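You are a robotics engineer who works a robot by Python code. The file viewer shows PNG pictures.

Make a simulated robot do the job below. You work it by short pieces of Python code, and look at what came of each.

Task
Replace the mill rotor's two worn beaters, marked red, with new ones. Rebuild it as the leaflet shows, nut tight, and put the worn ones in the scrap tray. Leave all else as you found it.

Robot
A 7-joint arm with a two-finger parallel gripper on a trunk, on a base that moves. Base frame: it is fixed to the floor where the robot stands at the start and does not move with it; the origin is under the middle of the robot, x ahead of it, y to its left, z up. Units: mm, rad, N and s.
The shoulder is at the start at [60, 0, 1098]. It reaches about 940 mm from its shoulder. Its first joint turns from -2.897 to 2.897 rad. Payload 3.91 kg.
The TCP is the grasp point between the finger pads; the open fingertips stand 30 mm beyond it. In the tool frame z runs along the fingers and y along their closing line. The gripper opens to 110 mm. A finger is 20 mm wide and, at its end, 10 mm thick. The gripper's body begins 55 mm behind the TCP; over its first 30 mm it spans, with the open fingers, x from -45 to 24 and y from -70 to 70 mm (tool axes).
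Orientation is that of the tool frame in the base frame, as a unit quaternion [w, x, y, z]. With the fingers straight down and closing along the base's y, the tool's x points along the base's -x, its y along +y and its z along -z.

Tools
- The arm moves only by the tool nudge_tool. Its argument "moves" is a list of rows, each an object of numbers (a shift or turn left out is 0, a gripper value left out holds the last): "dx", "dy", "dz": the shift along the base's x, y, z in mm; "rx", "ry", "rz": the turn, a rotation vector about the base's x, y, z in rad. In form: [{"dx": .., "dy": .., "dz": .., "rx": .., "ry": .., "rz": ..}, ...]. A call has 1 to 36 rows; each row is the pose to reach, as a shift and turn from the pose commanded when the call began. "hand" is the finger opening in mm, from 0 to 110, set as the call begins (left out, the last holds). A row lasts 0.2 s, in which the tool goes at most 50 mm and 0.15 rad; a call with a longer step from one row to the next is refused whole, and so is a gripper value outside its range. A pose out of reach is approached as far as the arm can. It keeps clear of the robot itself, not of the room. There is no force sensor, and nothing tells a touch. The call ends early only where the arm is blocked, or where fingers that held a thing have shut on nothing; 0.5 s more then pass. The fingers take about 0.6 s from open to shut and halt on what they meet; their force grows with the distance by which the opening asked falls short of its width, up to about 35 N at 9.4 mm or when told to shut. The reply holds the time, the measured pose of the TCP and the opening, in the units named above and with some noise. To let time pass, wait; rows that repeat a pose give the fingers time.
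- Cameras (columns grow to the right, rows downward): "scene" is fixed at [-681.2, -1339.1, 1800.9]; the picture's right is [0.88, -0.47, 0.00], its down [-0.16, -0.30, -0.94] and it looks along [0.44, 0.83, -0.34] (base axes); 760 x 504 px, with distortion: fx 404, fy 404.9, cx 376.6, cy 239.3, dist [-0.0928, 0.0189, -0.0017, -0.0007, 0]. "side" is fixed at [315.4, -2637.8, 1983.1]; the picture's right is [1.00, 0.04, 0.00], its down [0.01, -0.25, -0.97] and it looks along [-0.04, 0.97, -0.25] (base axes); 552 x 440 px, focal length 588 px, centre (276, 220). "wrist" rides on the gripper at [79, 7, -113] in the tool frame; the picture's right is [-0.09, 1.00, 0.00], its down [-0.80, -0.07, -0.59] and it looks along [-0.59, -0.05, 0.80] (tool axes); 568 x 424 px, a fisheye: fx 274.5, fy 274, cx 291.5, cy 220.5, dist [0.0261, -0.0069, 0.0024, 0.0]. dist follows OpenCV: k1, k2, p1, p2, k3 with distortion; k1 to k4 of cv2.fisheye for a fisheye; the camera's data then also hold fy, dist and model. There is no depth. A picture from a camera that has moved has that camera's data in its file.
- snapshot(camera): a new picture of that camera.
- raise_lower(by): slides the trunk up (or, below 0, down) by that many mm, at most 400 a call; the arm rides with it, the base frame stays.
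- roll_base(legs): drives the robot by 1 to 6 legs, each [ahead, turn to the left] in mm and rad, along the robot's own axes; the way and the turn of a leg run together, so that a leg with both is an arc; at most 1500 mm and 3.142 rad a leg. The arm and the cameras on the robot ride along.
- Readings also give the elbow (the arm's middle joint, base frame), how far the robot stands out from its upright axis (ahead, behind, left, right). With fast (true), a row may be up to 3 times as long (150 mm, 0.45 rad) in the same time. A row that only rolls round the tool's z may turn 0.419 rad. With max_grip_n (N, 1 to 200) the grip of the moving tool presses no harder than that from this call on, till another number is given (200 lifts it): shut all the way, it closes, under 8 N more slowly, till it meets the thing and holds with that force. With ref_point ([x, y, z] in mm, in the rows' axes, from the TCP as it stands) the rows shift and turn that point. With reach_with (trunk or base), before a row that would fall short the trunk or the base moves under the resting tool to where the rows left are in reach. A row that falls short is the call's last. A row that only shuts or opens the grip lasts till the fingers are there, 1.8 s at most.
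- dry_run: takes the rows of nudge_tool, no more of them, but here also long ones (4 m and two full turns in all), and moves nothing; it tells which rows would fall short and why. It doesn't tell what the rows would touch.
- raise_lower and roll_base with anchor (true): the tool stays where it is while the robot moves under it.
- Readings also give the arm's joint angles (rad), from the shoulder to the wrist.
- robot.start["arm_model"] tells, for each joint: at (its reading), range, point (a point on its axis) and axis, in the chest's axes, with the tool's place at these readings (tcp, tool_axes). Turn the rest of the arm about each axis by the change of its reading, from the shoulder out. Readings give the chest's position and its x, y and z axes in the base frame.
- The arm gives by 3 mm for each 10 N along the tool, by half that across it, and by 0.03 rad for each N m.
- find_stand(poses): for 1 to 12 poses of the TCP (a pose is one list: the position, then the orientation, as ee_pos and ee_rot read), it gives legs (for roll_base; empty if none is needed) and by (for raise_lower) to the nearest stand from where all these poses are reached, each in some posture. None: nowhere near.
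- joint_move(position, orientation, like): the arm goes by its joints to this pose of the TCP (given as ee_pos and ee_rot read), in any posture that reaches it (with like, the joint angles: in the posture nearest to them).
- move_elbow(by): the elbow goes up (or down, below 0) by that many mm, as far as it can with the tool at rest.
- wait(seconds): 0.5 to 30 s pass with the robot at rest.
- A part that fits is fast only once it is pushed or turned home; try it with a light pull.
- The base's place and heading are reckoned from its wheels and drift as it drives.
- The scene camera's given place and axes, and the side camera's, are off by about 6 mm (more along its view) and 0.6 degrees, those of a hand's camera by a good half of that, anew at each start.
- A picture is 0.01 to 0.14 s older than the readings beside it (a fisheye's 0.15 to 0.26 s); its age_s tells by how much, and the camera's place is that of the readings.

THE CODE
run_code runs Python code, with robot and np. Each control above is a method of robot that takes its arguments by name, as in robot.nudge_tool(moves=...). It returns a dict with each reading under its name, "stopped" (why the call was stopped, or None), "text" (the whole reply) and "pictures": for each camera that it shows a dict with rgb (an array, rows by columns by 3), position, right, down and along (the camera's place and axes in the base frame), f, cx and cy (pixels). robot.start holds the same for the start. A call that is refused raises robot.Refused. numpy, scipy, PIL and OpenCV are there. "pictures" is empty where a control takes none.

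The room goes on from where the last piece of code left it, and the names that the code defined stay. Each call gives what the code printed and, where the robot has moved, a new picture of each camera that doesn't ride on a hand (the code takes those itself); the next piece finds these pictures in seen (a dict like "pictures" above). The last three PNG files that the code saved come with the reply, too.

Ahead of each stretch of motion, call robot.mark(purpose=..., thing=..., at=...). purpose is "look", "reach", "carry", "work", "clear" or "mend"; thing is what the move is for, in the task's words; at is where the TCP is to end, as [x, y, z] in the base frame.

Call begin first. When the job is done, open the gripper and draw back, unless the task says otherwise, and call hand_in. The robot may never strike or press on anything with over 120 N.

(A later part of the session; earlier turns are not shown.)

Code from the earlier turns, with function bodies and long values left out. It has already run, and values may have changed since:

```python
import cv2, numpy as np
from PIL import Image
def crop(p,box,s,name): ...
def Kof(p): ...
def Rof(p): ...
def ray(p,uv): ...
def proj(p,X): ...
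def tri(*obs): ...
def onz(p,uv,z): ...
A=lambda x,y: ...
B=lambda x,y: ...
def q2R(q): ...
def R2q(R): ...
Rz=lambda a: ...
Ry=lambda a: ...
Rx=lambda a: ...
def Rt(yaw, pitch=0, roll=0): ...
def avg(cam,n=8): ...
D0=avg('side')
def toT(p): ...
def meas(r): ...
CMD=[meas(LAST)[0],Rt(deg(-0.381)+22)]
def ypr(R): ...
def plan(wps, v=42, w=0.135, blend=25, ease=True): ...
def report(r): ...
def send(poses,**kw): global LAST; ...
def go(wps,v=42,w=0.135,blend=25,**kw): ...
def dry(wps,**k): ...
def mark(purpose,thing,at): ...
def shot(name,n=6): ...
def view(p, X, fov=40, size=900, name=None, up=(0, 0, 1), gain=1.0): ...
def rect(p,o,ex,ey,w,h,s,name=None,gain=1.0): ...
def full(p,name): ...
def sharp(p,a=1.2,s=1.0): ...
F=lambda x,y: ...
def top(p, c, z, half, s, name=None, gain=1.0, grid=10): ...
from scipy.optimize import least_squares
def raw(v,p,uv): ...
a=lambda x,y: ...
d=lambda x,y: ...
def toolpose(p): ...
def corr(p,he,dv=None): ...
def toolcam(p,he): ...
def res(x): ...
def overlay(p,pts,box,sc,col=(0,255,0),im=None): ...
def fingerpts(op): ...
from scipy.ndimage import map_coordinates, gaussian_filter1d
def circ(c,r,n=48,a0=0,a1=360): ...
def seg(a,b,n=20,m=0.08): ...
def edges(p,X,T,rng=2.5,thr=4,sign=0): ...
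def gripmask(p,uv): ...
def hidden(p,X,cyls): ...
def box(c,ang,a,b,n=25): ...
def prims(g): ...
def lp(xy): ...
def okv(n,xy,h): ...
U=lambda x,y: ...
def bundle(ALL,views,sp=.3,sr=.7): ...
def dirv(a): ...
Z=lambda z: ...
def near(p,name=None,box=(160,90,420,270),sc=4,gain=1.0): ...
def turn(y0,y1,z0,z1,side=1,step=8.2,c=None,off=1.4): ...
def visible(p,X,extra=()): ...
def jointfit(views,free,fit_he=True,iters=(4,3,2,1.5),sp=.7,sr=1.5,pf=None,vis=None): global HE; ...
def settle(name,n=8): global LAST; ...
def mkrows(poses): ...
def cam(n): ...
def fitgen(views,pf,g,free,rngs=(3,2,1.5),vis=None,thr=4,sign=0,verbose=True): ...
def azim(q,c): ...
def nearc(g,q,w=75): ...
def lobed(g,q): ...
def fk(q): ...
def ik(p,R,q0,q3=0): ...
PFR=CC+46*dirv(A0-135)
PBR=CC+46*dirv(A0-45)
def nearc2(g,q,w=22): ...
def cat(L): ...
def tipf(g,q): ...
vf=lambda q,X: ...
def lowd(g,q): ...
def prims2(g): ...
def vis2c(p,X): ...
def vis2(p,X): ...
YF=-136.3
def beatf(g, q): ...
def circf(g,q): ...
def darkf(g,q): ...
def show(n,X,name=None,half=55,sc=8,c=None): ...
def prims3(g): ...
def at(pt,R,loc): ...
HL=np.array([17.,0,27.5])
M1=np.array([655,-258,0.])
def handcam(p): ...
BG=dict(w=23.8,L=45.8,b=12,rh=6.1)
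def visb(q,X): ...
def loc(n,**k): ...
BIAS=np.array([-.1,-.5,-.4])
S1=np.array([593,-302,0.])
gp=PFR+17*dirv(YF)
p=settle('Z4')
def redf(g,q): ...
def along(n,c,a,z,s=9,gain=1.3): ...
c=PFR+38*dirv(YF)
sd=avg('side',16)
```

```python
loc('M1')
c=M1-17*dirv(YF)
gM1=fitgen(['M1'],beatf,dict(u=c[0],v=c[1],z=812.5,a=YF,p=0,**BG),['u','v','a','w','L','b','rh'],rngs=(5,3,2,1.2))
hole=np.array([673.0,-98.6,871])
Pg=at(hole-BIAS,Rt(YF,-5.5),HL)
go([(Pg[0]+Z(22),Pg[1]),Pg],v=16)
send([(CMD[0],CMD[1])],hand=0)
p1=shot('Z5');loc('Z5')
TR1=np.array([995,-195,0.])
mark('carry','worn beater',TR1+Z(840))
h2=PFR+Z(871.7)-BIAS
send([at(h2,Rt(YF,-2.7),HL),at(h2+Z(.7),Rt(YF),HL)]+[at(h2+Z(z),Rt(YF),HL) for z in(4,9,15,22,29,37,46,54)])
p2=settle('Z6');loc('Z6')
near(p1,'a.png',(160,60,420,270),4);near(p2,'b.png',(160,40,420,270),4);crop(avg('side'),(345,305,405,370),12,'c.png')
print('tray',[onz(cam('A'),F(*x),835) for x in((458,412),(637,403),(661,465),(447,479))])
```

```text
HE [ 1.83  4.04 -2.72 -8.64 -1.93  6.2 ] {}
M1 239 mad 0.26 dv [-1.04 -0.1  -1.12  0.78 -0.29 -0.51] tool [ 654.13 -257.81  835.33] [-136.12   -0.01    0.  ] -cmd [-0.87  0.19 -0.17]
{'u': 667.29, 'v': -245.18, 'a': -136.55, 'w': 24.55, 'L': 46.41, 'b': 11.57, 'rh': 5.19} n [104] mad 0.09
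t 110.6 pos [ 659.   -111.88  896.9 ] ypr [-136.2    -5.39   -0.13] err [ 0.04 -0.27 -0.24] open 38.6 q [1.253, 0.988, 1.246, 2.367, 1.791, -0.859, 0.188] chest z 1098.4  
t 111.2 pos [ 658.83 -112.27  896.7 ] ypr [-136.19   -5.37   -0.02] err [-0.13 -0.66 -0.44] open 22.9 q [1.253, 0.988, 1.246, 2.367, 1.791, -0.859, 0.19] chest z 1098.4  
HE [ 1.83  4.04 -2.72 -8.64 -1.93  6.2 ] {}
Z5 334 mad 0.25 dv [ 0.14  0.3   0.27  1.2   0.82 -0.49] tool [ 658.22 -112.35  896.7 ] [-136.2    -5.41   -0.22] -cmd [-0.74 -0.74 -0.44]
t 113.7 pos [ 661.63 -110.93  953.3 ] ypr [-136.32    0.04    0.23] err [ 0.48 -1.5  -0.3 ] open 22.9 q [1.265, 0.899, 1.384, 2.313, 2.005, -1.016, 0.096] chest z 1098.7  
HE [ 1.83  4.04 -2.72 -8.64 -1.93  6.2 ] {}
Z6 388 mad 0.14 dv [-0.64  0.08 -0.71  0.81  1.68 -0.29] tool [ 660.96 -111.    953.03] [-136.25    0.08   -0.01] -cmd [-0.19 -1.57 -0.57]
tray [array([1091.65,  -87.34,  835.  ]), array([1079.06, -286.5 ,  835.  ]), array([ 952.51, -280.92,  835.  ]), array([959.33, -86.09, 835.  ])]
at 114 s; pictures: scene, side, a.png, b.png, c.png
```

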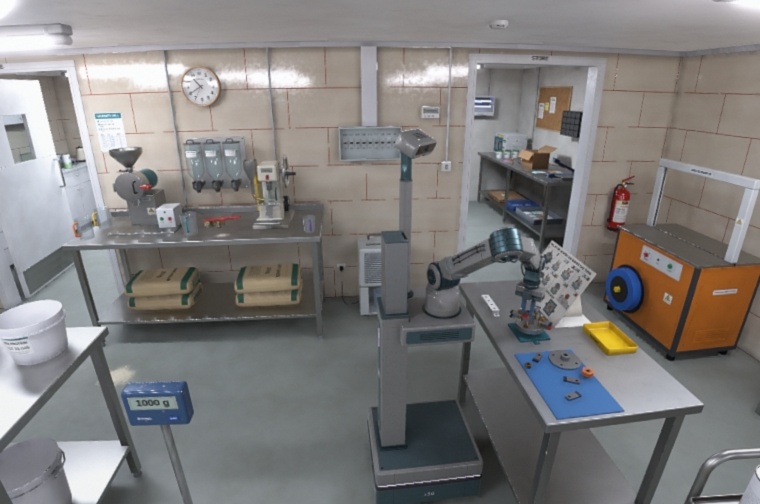

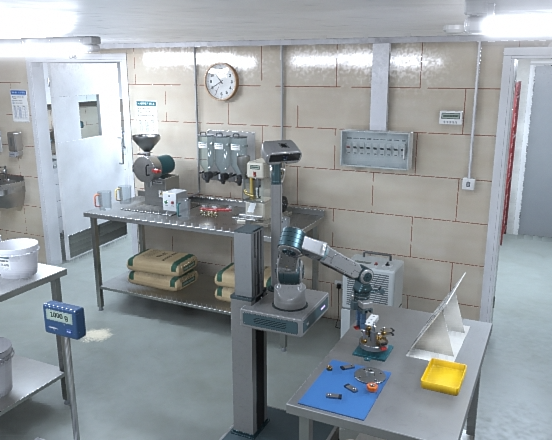

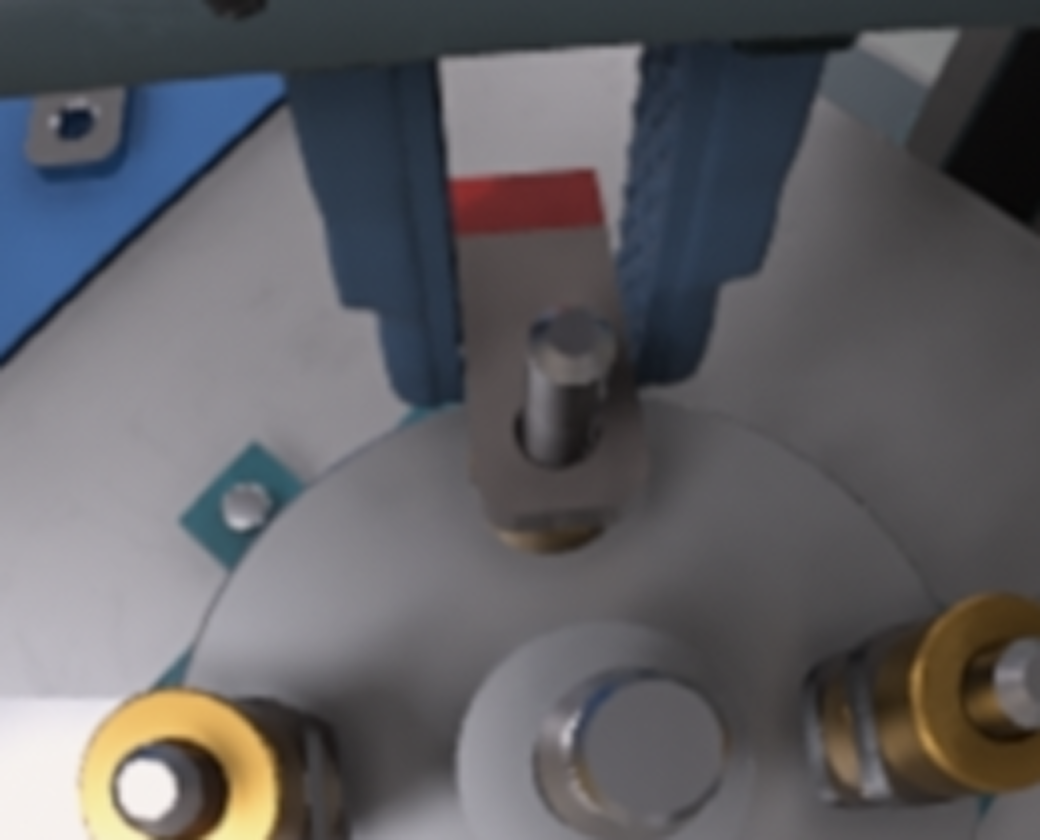

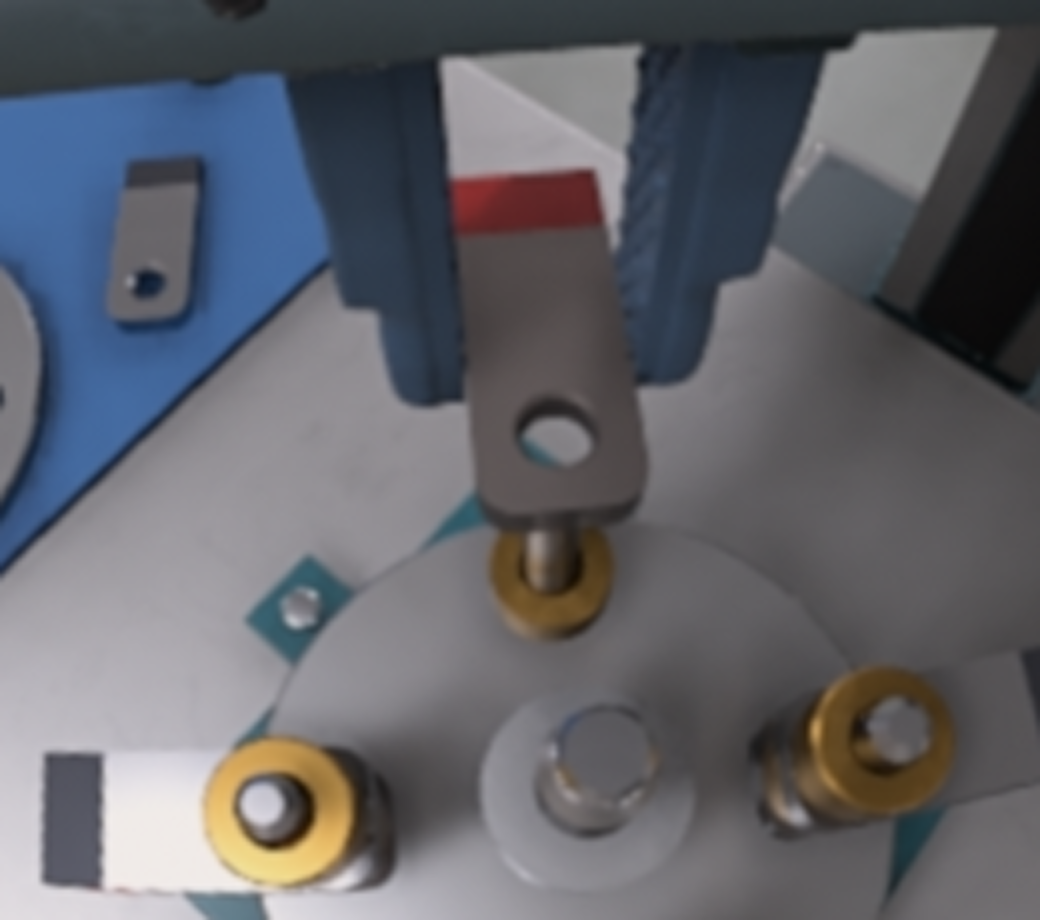

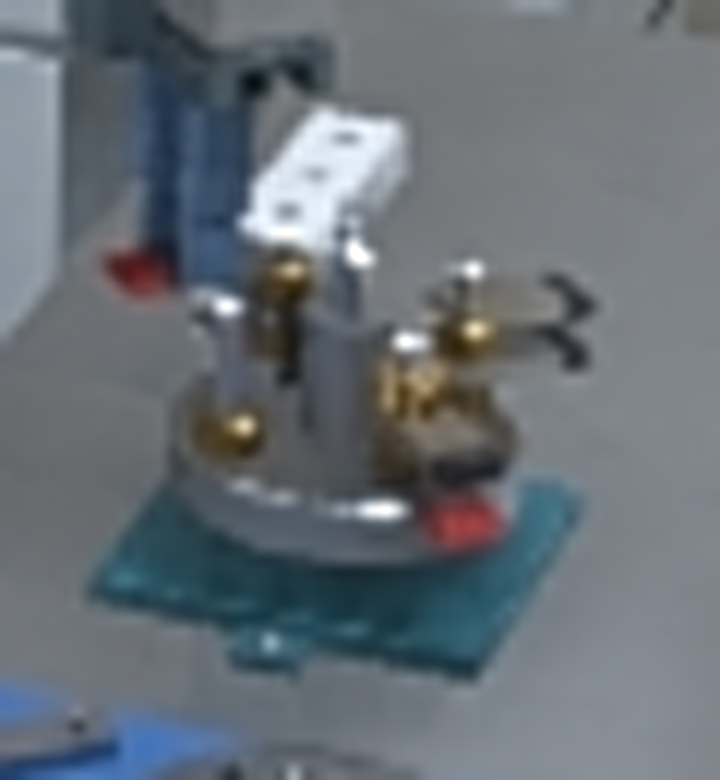

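```python
TR1=np.array([1004,-215,0.])
wps=[([725,-178,962],Rt(-148)),(TR1+Z(910),Rt(-180)),(TR1+Z(850),Rt(-180),26),(TR1+Z(836),Rt(-180),7)]
t=robot.dry_run(moves=mkrows(plan(wps,blend=30)))['text'];print(t)
if 'every row' in t:
    go(wps,blend=30)
    p=shot('T1');print(toolpose(p)[0]);full(p,'a.png')
```

```text
every row is in reach
t 117.4 pos [1003.79 -215.68  836.7 ] ypr [179.99   0.13  -0.09] err [-0.21 -0.68  0.7 ] open 22.9 q [0.494, 1.494, 1.011, 0.609, 2.089, -1.328, 0.031] chest z 1098.2  
[1002.45 -215.26  837.35]
at 117 s; pictures: scene, side, a.png
```

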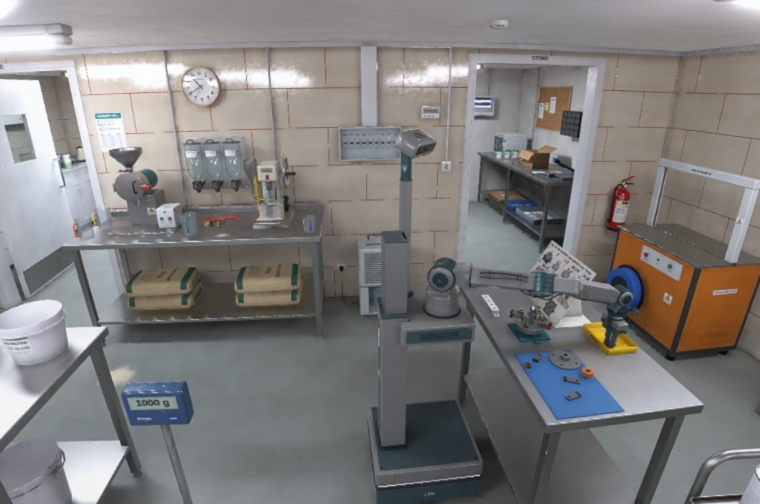

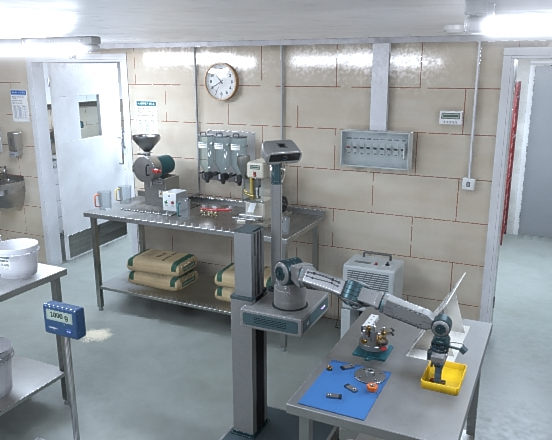

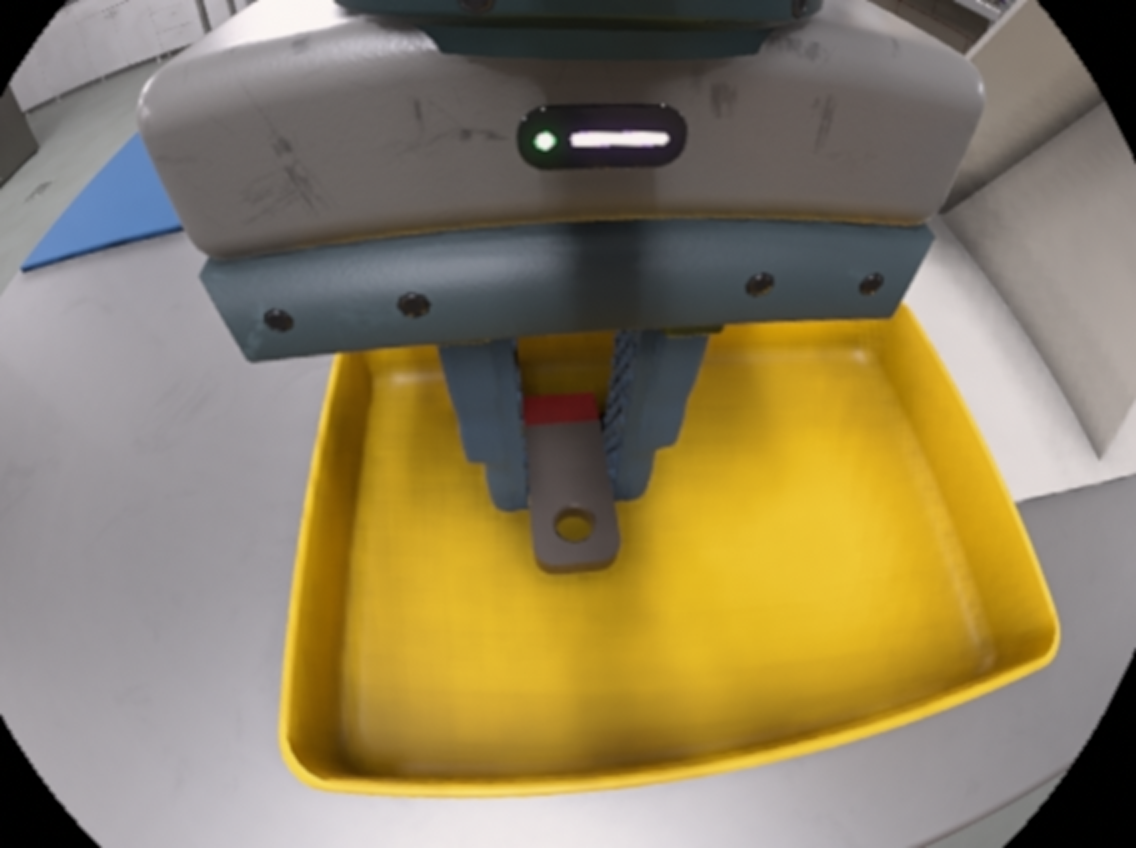

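```python
mark('clear','worn beater',TR1+Z(900))
send([(CMD[0],CMD[1])],hand=38)
YB=-226.
mark('reach','top bush on the back right pin',PBR+Z(915))
go([(TR1+Z(915),Rt(-180),30),([900,-170,958],Rt(-198)),(PBR+[1,-1,958]-BIAS,Rt(YB))],blend=30)
p=settle('B1');loc('B1')
near(p,'a.png',(130,40,450,280),4)
fitgen(['B1','Z4','Z6'],circf,dict(u=739.5,v=-100.5,z=896,r=11.8),list('uvzr'),rngs=(3,2,1));
c=PBR+41*dirv(-46)
fitgen(['B1','Z4','Z6','Z1'],darkf,dict(u=c[0],v=c[1],z=879,a=-46,l=11.3,w=23.5),list('uvzalw'),rngs=(3,2,1.2))
Image.fromarray(np.hstack([along(n,PBR,-46,882,9) for n in('B1','Z4','Z1','K')])).save('b.png')
```

```text
t 118.0 pos [1004.71 -214.77  835.3 ] ypr [179.99   0.16  -0.2 ] err [ 0.71  0.23 -0.7 ] open 38.1 q [0.492, 1.497, 1.011, 0.604, 2.089, -1.33, 0.03] chest z 1098.1  
t 120.8 pos [ 738.66 -101.37  958.3 ] ypr [134.02  -0.25  -0.03] err [-0.82 -1.61 -0.1 ] open 38.1 q [0.974, 0.756, 1.093, 2.065, 2.244, -0.899, 1.443] chest z 1098.3  
HE [ 1.83  4.04 -2.72 -8.64 -1.93  6.2 ] {}
B1 228 mad 0.14 dv [-0.43  0.69 -0.99  1.05 -1.07  2.25] tool [ 739.14 -101.36  957.14] [134.07   0.03   0.1 ] -cmd [-0.34 -1.6  -1.26]
{'u': 739.75, 'v': -100.08, 'z': 896.51, 'r': 11.69} n [32, 37, 40] mad 0.27
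{'u': 767.51, 'v': -129.0, 'z': 878.11, 'a': -46.12, 'l': 11.21, 'w': 24.23} n [29, 40, 40, 39] mad 0.07
at 121 s; pictures: scene, side, a.png, b.png
```

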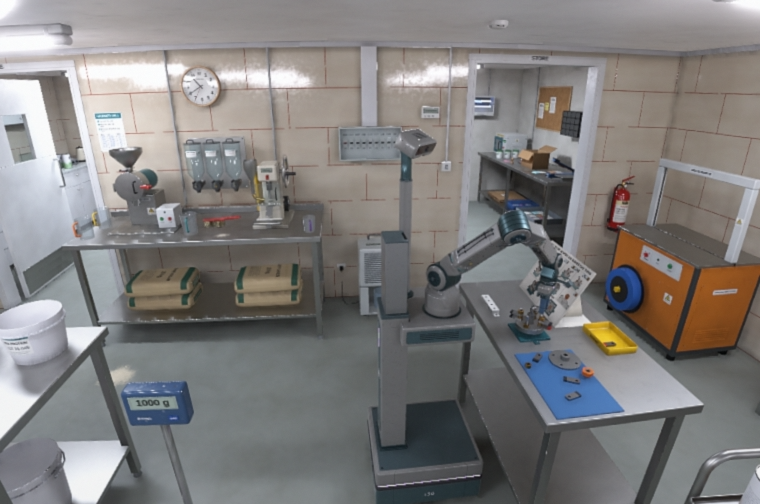

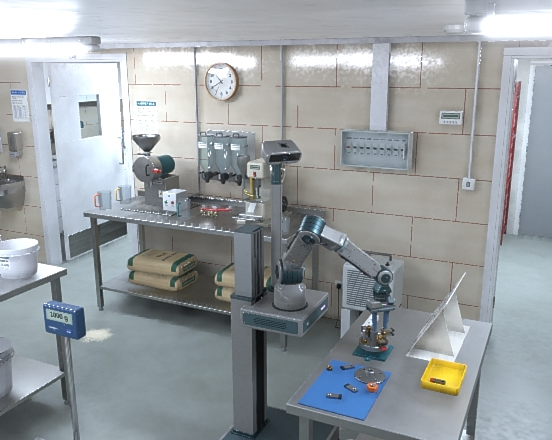

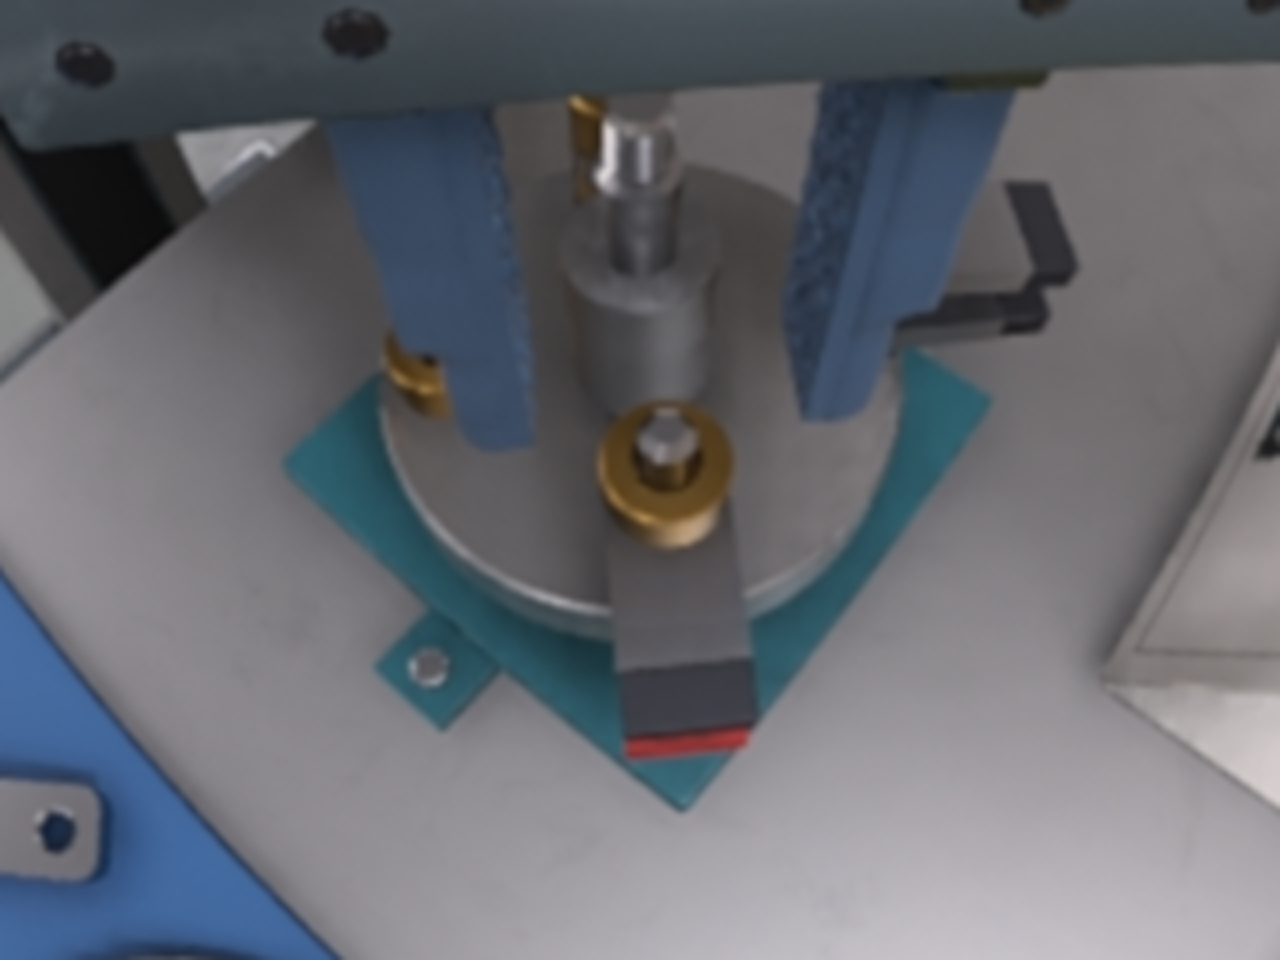

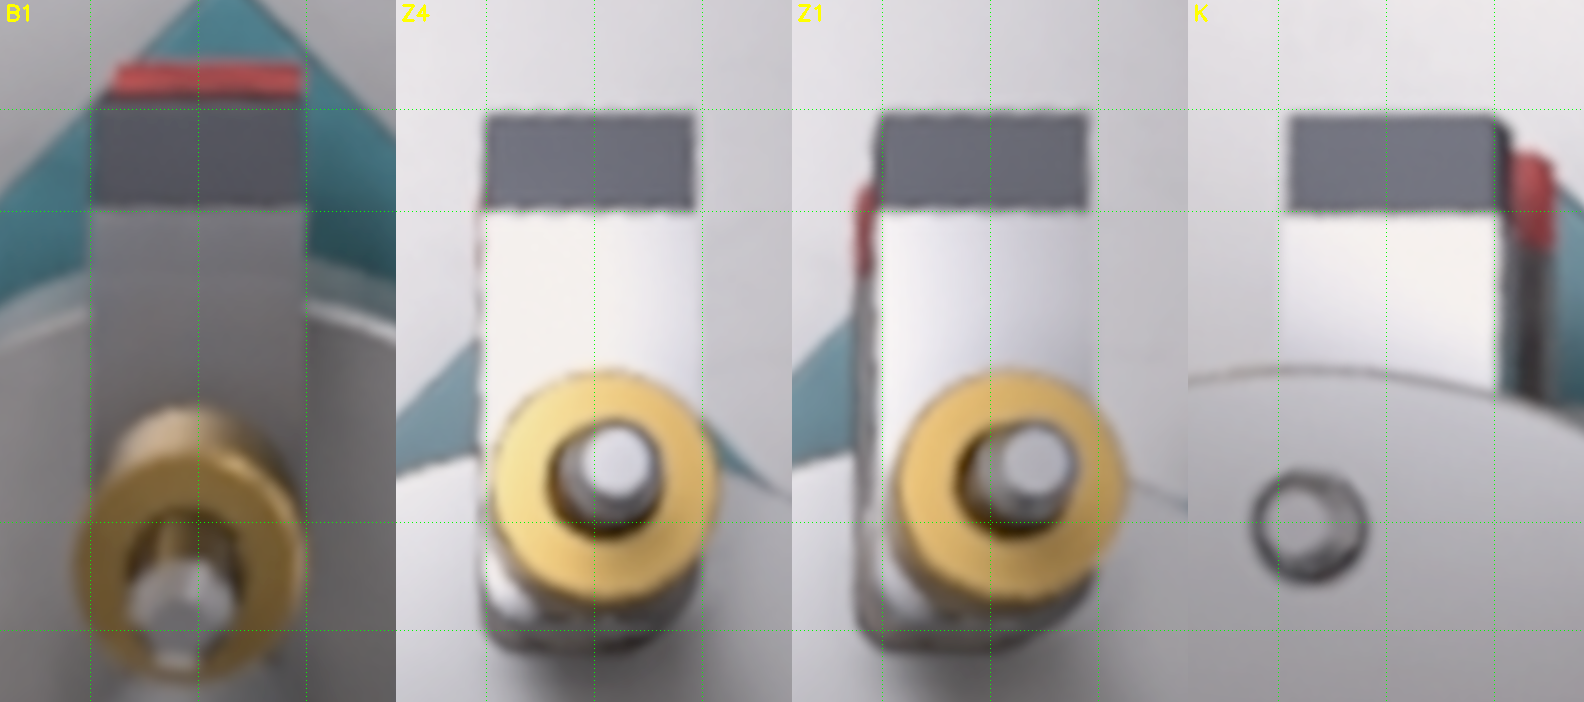

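```python
BB=np.array([-.2,-1.1,-.9])
SL=np.array([0,0,26.])   # bush centre in the tool
Pg=at(np.array([739.3,-99.8,890])-BB,Rt(YB,2),SL)
go([Pg],v=16)
send([(CMD[0],CMD[1])],hand=0)
p=shot('B2');loc('B2');near(p,'a.png',(160,60,420,270),4)
S2=np.array([598,-238,0.])
mark('carry','top bush of the back right pin',S2+Z(837))
PB=np.array([738.8,-99.4,0])
send([at(PB+Z(890+z)-BB,Rt(YB),SL) for z in(1.5,6,13,21,30,40)])
p=settle('B3');loc('B3');near(p,'b.png',(160,40,420,270),4);
```

```text
t 122.6 pos [739.97 -99.55 915.3 ] ypr [134.02   1.81  -0.02] err [-0.16 -0.2  -1.58] open 38.1 q [0.916, 0.834, 1.007, 2.061, 2.187, -0.845, 1.475] chest z 1098.3  
t 123.3 pos [740.03 -99.96 915.3 ] ypr [134.02   1.81  -0.02] err [-0.1  -0.61 -1.58] open 22.5 q [0.916, 0.834, 1.005, 2.061, 2.187, -0.845, 1.475] chest z 1098.3  
HE [ 1.83  4.04 -2.72 -8.64 -1.93  6.2 ] {}
B2 210 mad 0.27 dv [ 0.8  -0.37 -1.52  1.41 -1.36  0.25] tool [739.41 -99.71 914.92] [134.07   1.88  -0.16] -cmd [-0.72 -0.36 -1.97]
t 125.0 pos [738.76 -96.27 955.8 ] ypr [134.02   0.1    0.06] err [-0.24  2.03 -1.1 ] open 22.5 q [0.965, 0.759, 1.091, 2.066, 2.246, -0.897, 1.452] chest z 1097.8  
HE [ 1.83  4.04 -2.72 -8.64 -1.93  6.2 ] {}
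B3 219 mad 0.14 dv [-0.49 -0.47 -0.64  0.6  -0.87  1.55] tool [738.34 -97.8  955.09] [134.03   0.09  -0.06] -cmd [-0.66  0.5  -1.81]
at 125 s; pictures: scene, side, a.png, b.png
```

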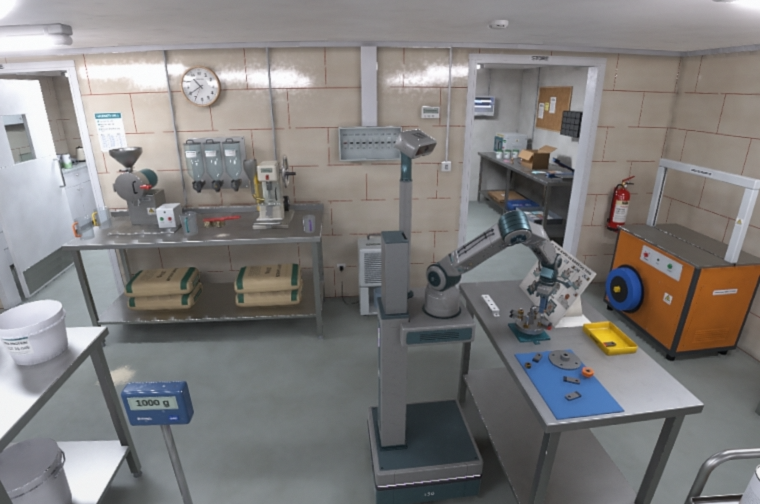

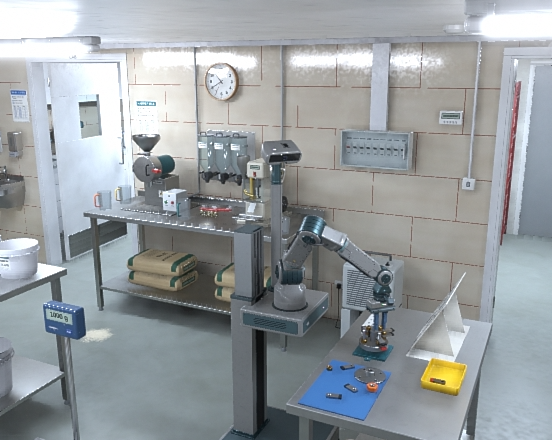

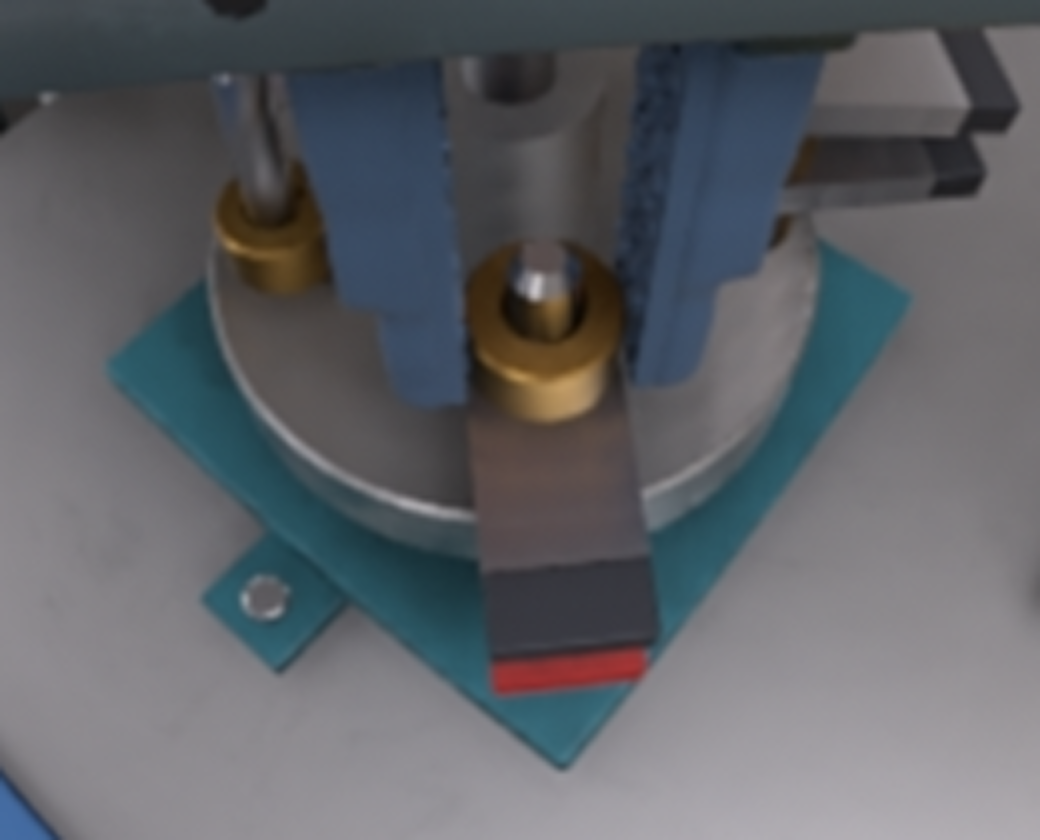

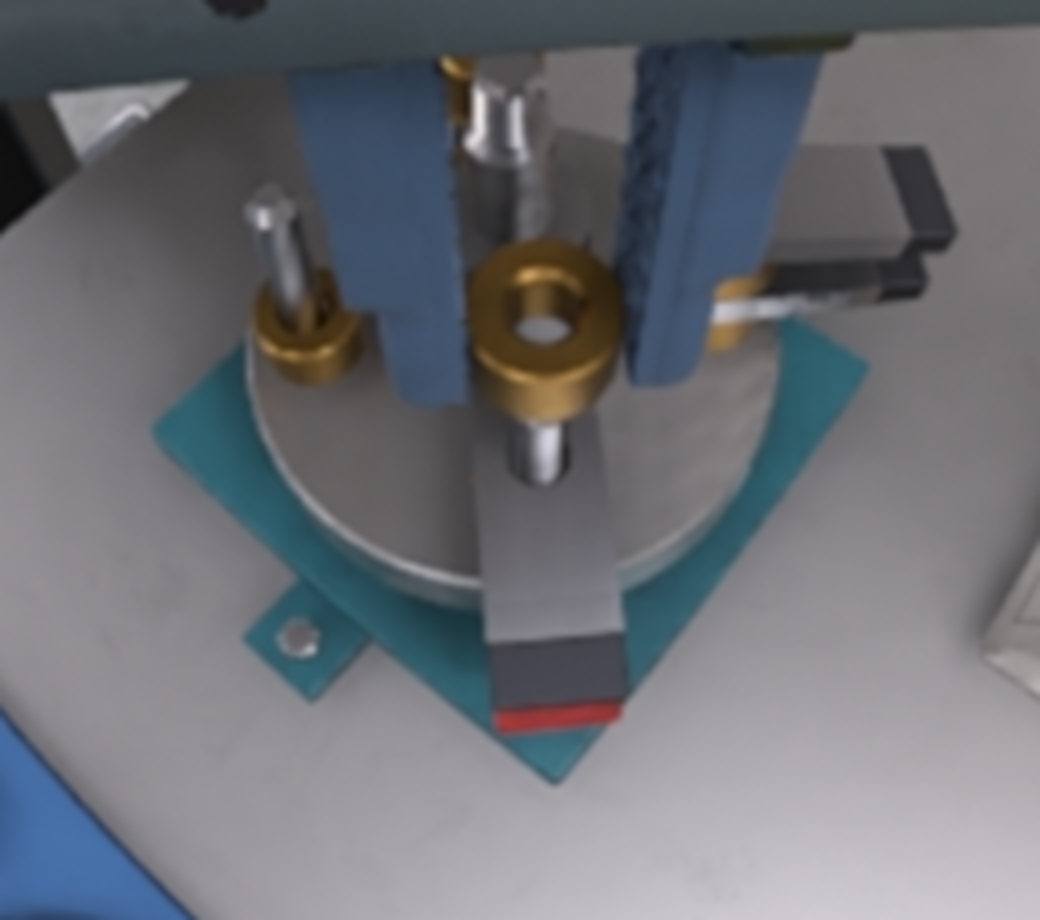

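```python
go([(CMD[0]+[-15,-45,2],Rt(YB)),(S2+[8,8,945],Rt(YB)),(S2+Z(850),Rt(YB),32),(S2+Z(836),Rt(YB),7)],blend=40)
print(toolpose(shot('tmp',1))[0])
mark('clear','top bush of the back right pin',S2+Z(880))
send([(CMD[0],CMD[1])],hand=38)
p=shot('S2');near(p,'b.png',(110,20,470,280),3)
gp=PB+17*dirv(-46)
mark('reach','upper beater on the back right pin',gp+Z(905))
go([(S2+Z(890),Rt(YB),30),(S2+[45,25,955],Rt(YB)),(gp+Z(955)-BIAS,Rt(YB,3))],blend=30)
p=settle('B4');loc('B4')
near(p,'c.png',(160,40,420,270),4)
def linef(g,q): c=np.array([g['u'],g['v'],g['z']]);e=dirv(g['a']+90);return seg(c-10*e,c+10*e,14)
def linef2(g,q): c=PBR+g['s']*dirv(-46)+Z(g['z']);e=dirv(g['a']+90);return seg(c-10*e,c+10*e,14)
fitgen(['B1','B2','B3','B4','Z1','Z2','Z4','Z5','X'],linef2,dict(s=35,z=879,a=-46),['s','z','a']);
fitgen(['A','K','S','E','D2'],linef2,dict(s=35,z=881,a=-46),['s','z','a']);
```

```text
t 127.7 pos [ 598.38 -238.4   839.1 ] ypr [134.02  -0.06   0.1 ] err [ 0.38 -0.4   3.1 ] open 22.5 q [1.3, 0.84, 0.805, 2.342, 1.789, -0.583, 1.426] chest z 1097.0  
[ 597.51 -238.26  838.81]
t 128.2 pos [ 596.63 -237.28  834.9 ] ypr [133.92  -0.     0.  ] err [-1.37  0.72 -1.1 ] open 38.2 q [1.297, 0.845, 0.798, 2.344, 1.777, -0.578, 1.436] chest z 1096.6  
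t 130.5 pos [ 751.27 -111.49  955.7 ] ypr [134.01   2.83   0.11] err [ 0.56 -0.36  0.3 ] open 38.2 q [0.979, 0.812, 1.091, 1.991, 2.281, -0.953, 1.372] chest z 1098.0  
HE [ 1.83  4.04 -2.72 -8.64 -1.93  6.2 ] {}
B4 227 mad 0.23 dv [-1.87  0.13 -1.19  0.44  0.05  1.19] tool [ 750.37 -111.8   954.58] [134.07   2.75  -0.05] -cmd [-0.34 -0.67 -0.82]
{'s': 34.76, 'z': 881.08, 'a': -46.15} n [14, 14, 14, 14, 14, 14, 14, 14, 14] mad 0.13
{'s': 34.23, 'z': 882.09, 'a': -45.81} n [14, 14, 14, 14, 14] mad 0.12
at 131 s; pictures: scene, side, b.png, c.png
```

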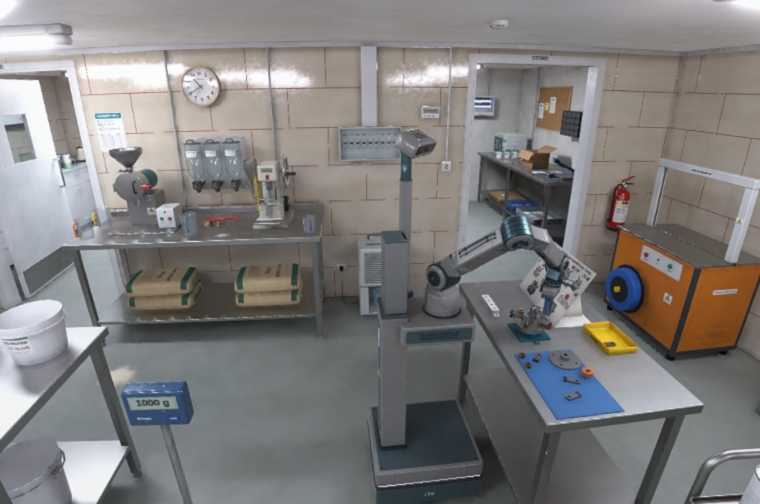

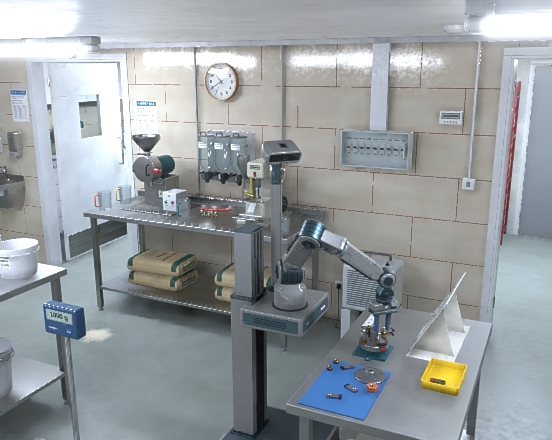

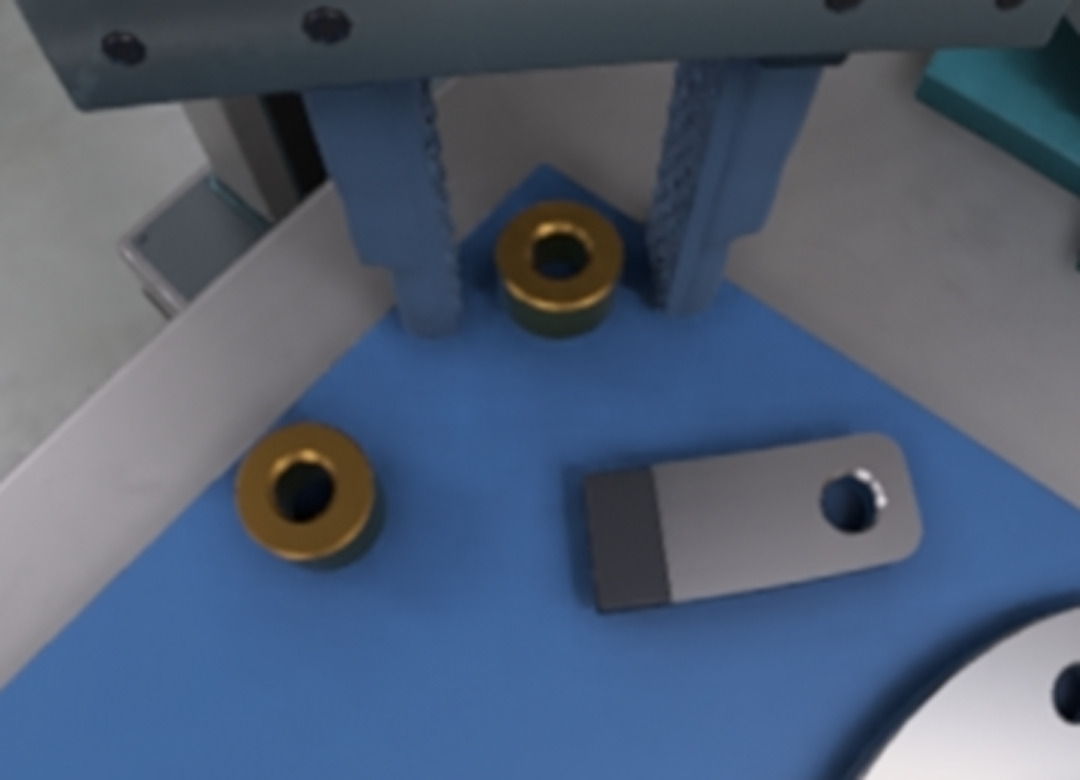

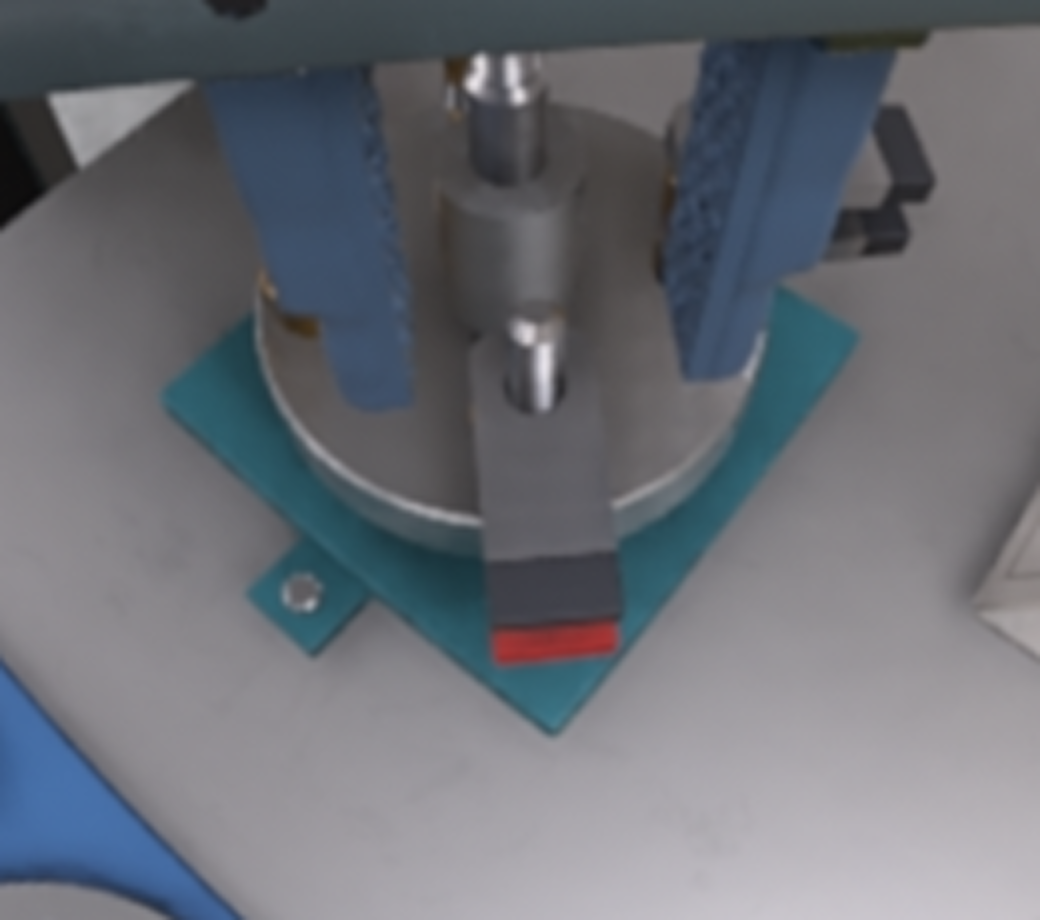

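```python
for n in ['K','S','X','Z1','Z2','Z4','B1','B2','B3','B4']:
    g=fitgen([n],linef2,dict(s=35,z=882,a=-46),['s','a'],verbose=False);q=cam(n)
    print(n,round(g['s'],2),'slope %.2f'%(((q['position']-PBR)@dirv(-46)-35)/(q['position'][2]-882)))
sd2=avg('side',24)
def shift(a,b,box):
    x0,y0,x1,y1=box;ga=cv2.cvtColor(a['rgb'],cv2.COLOR_RGB2GRAY).astype(float);gb=cv2.cvtColor(b['rgb'],cv2.COLOR_RGB2GRAY).astype(float)
    yy,xx=np.mgrid[y0:y1,x0:x1]
    return least_squares(lambda x:(map_coordinates(gb,[yy+x[1],xx+x[0]],order=3)*x[2]-ga[y0:y1,x0:x1]).ravel(),[0.01,0.01,1]).x
print('BR tip',shift(D0,sd,(379,341,389,346)),shift(D0,sd2,(379,341,389,346)),'FR red',shift(D0,sd,(348,338,358,344)),'ref',shift(D0,sd2,(350,350,392,364)))
Image.fromarray(np.hstack([cv2.resize(x['rgb'][322:358,368:398],None,fx=18,fy=18,interpolation=cv2.INTER_CUBIC) for x in(D0,sd,sd2)])).save('c.png')
```

```text
K 34.23 slope -0.16
S 34.22 slope -0.10
X 34.35 slope -0.45
Z1 34.57 slope -0.37
Z2 34.28 slope -0.50
Z4 34.56 slope -0.37
B1 35.0 slope 0.25
B2 35.12 slope 0.34
B3 34.61 slope 0.24
B4 35.11 slope 0.37
BR tip [0.04 0.23 0.94] [-0.17  0.59  0.89] FR red [0.05 0.54 1.03] ref [-0.08  0.    1.03]
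at 131 s; pictures: c.png
```

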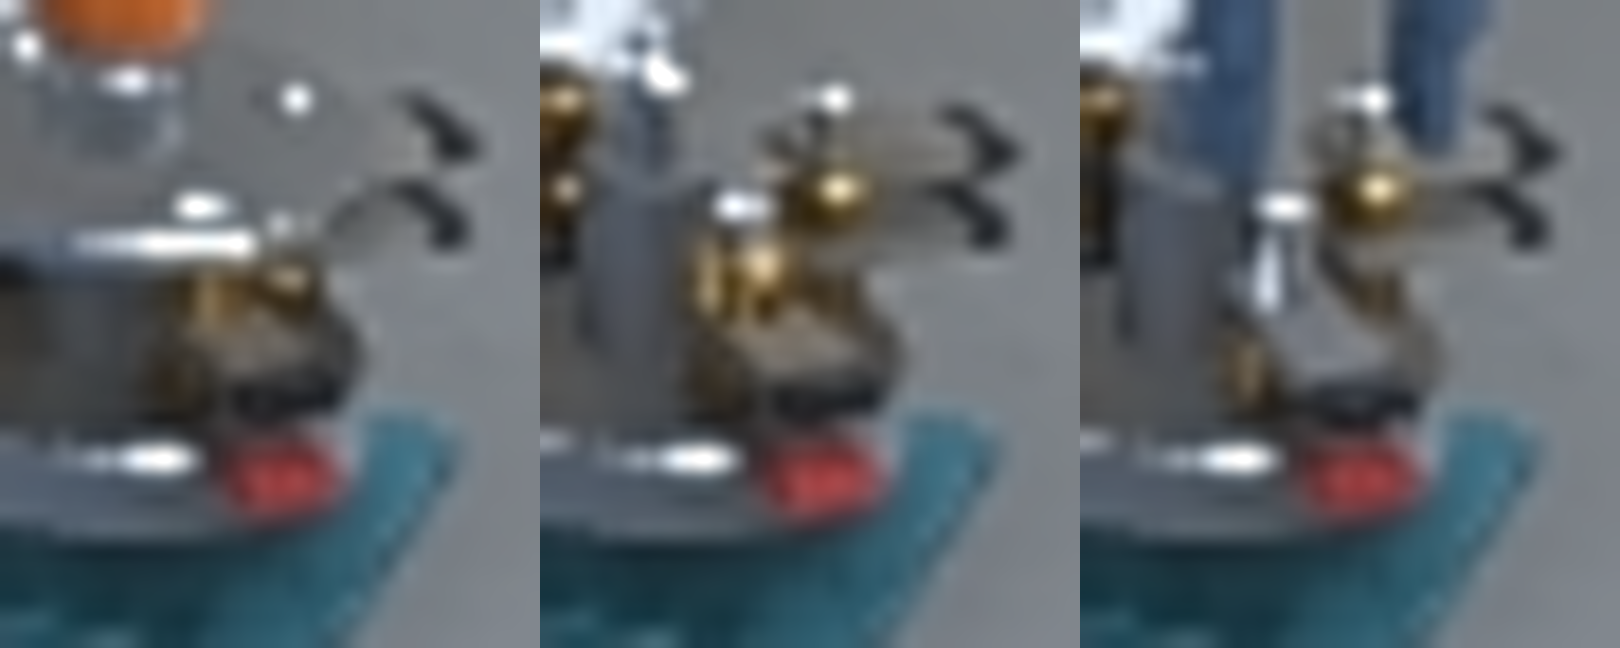

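```python
HB=np.array([-17.,0,27.5])
BD=np.array([-.5,-.5,-1.2])   # offset of the arm when coming down
BU=np.array([-.5,.2,-1.2])    # and when going up
Pg=at(np.array([738.9,-99.7,879.3])-BD,Rt(YB,5.5),HB)
go([(Pg[0]+Z(22),Pg[1]),Pg],v=16)
send([(CMD[0],CMD[1])],hand=0)
p1=shot('B5');loc('B5')
M2=np.array([652,-352,0.])
mark('carry','upper beater of the back right pin',M2+Z(836))
h2=np.array([738.6,-99.4,880])-BU
send([at(h2,Rt(YB,2.7),HB),at(h2+Z(.7),Rt(YB),HB)]+[at(h2+Z(z),Rt(YB),HB) for z in(4,9,15,22,29,37,46)])
p2=settle('B6');loc('B6')
near(p1,'a.png',(160,60,420,270),4);near(p2,'b.png',(160,40,420,270),4);crop(avg('side'),(345,305,405,370),12,'c.png')
```

```text
t 132.4 pos [ 752.4  -115.35  906.8 ] ypr [133.96   5.18  -0.1 ] err [-0.59 -2.08  0.56] open 38.2 q [0.932, 0.906, 1.002, 1.976, 2.227, -0.899, 1.379] chest z 1098.0  
t 133.0 pos [ 752.6  -115.05  907.6 ] ypr [133.96   5.18  -0.1 ] err [-0.39 -1.78  1.36] open 23.0 q [0.932, 0.906, 1.002, 1.976, 2.229, -0.899, 1.379] chest z 1097.9  
HE [ 1.83  4.04 -2.72 -8.64 -1.93  6.2 ] {}
B5 180 mad 0.34 dv [-0.5  -1.07 -0.9   1.11 -1.26  2.11] tool [ 751.92 -114.85  905.43] [134.04   5.21  -0.17] -cmd [-1.07 -1.58 -0.81]
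t 135.2 pos [ 751.25 -112.25  954.8 ] ypr [134.02  -0.03  -0.16] err [ 0.34 -0.42  0.1 ] open 22.9 q [0.96, 0.773, 1.056, 2.021, 2.255, -0.899, 1.401] chest z 1097.9  
HE [ 1.83  4.04 -2.72 -8.64 -1.93  6.2 ] {}
B6 220 mad 0.24 dv [-0.5   1.07 -0.31  1.8  -0.98  2.82] tool [ 749.89 -112.81  952.67] [133.93   0.01  -0.22] -cmd [-1.02 -0.98 -2.03]
at 136 s; pictures: scene, side, a.png, b.png, c.png
```

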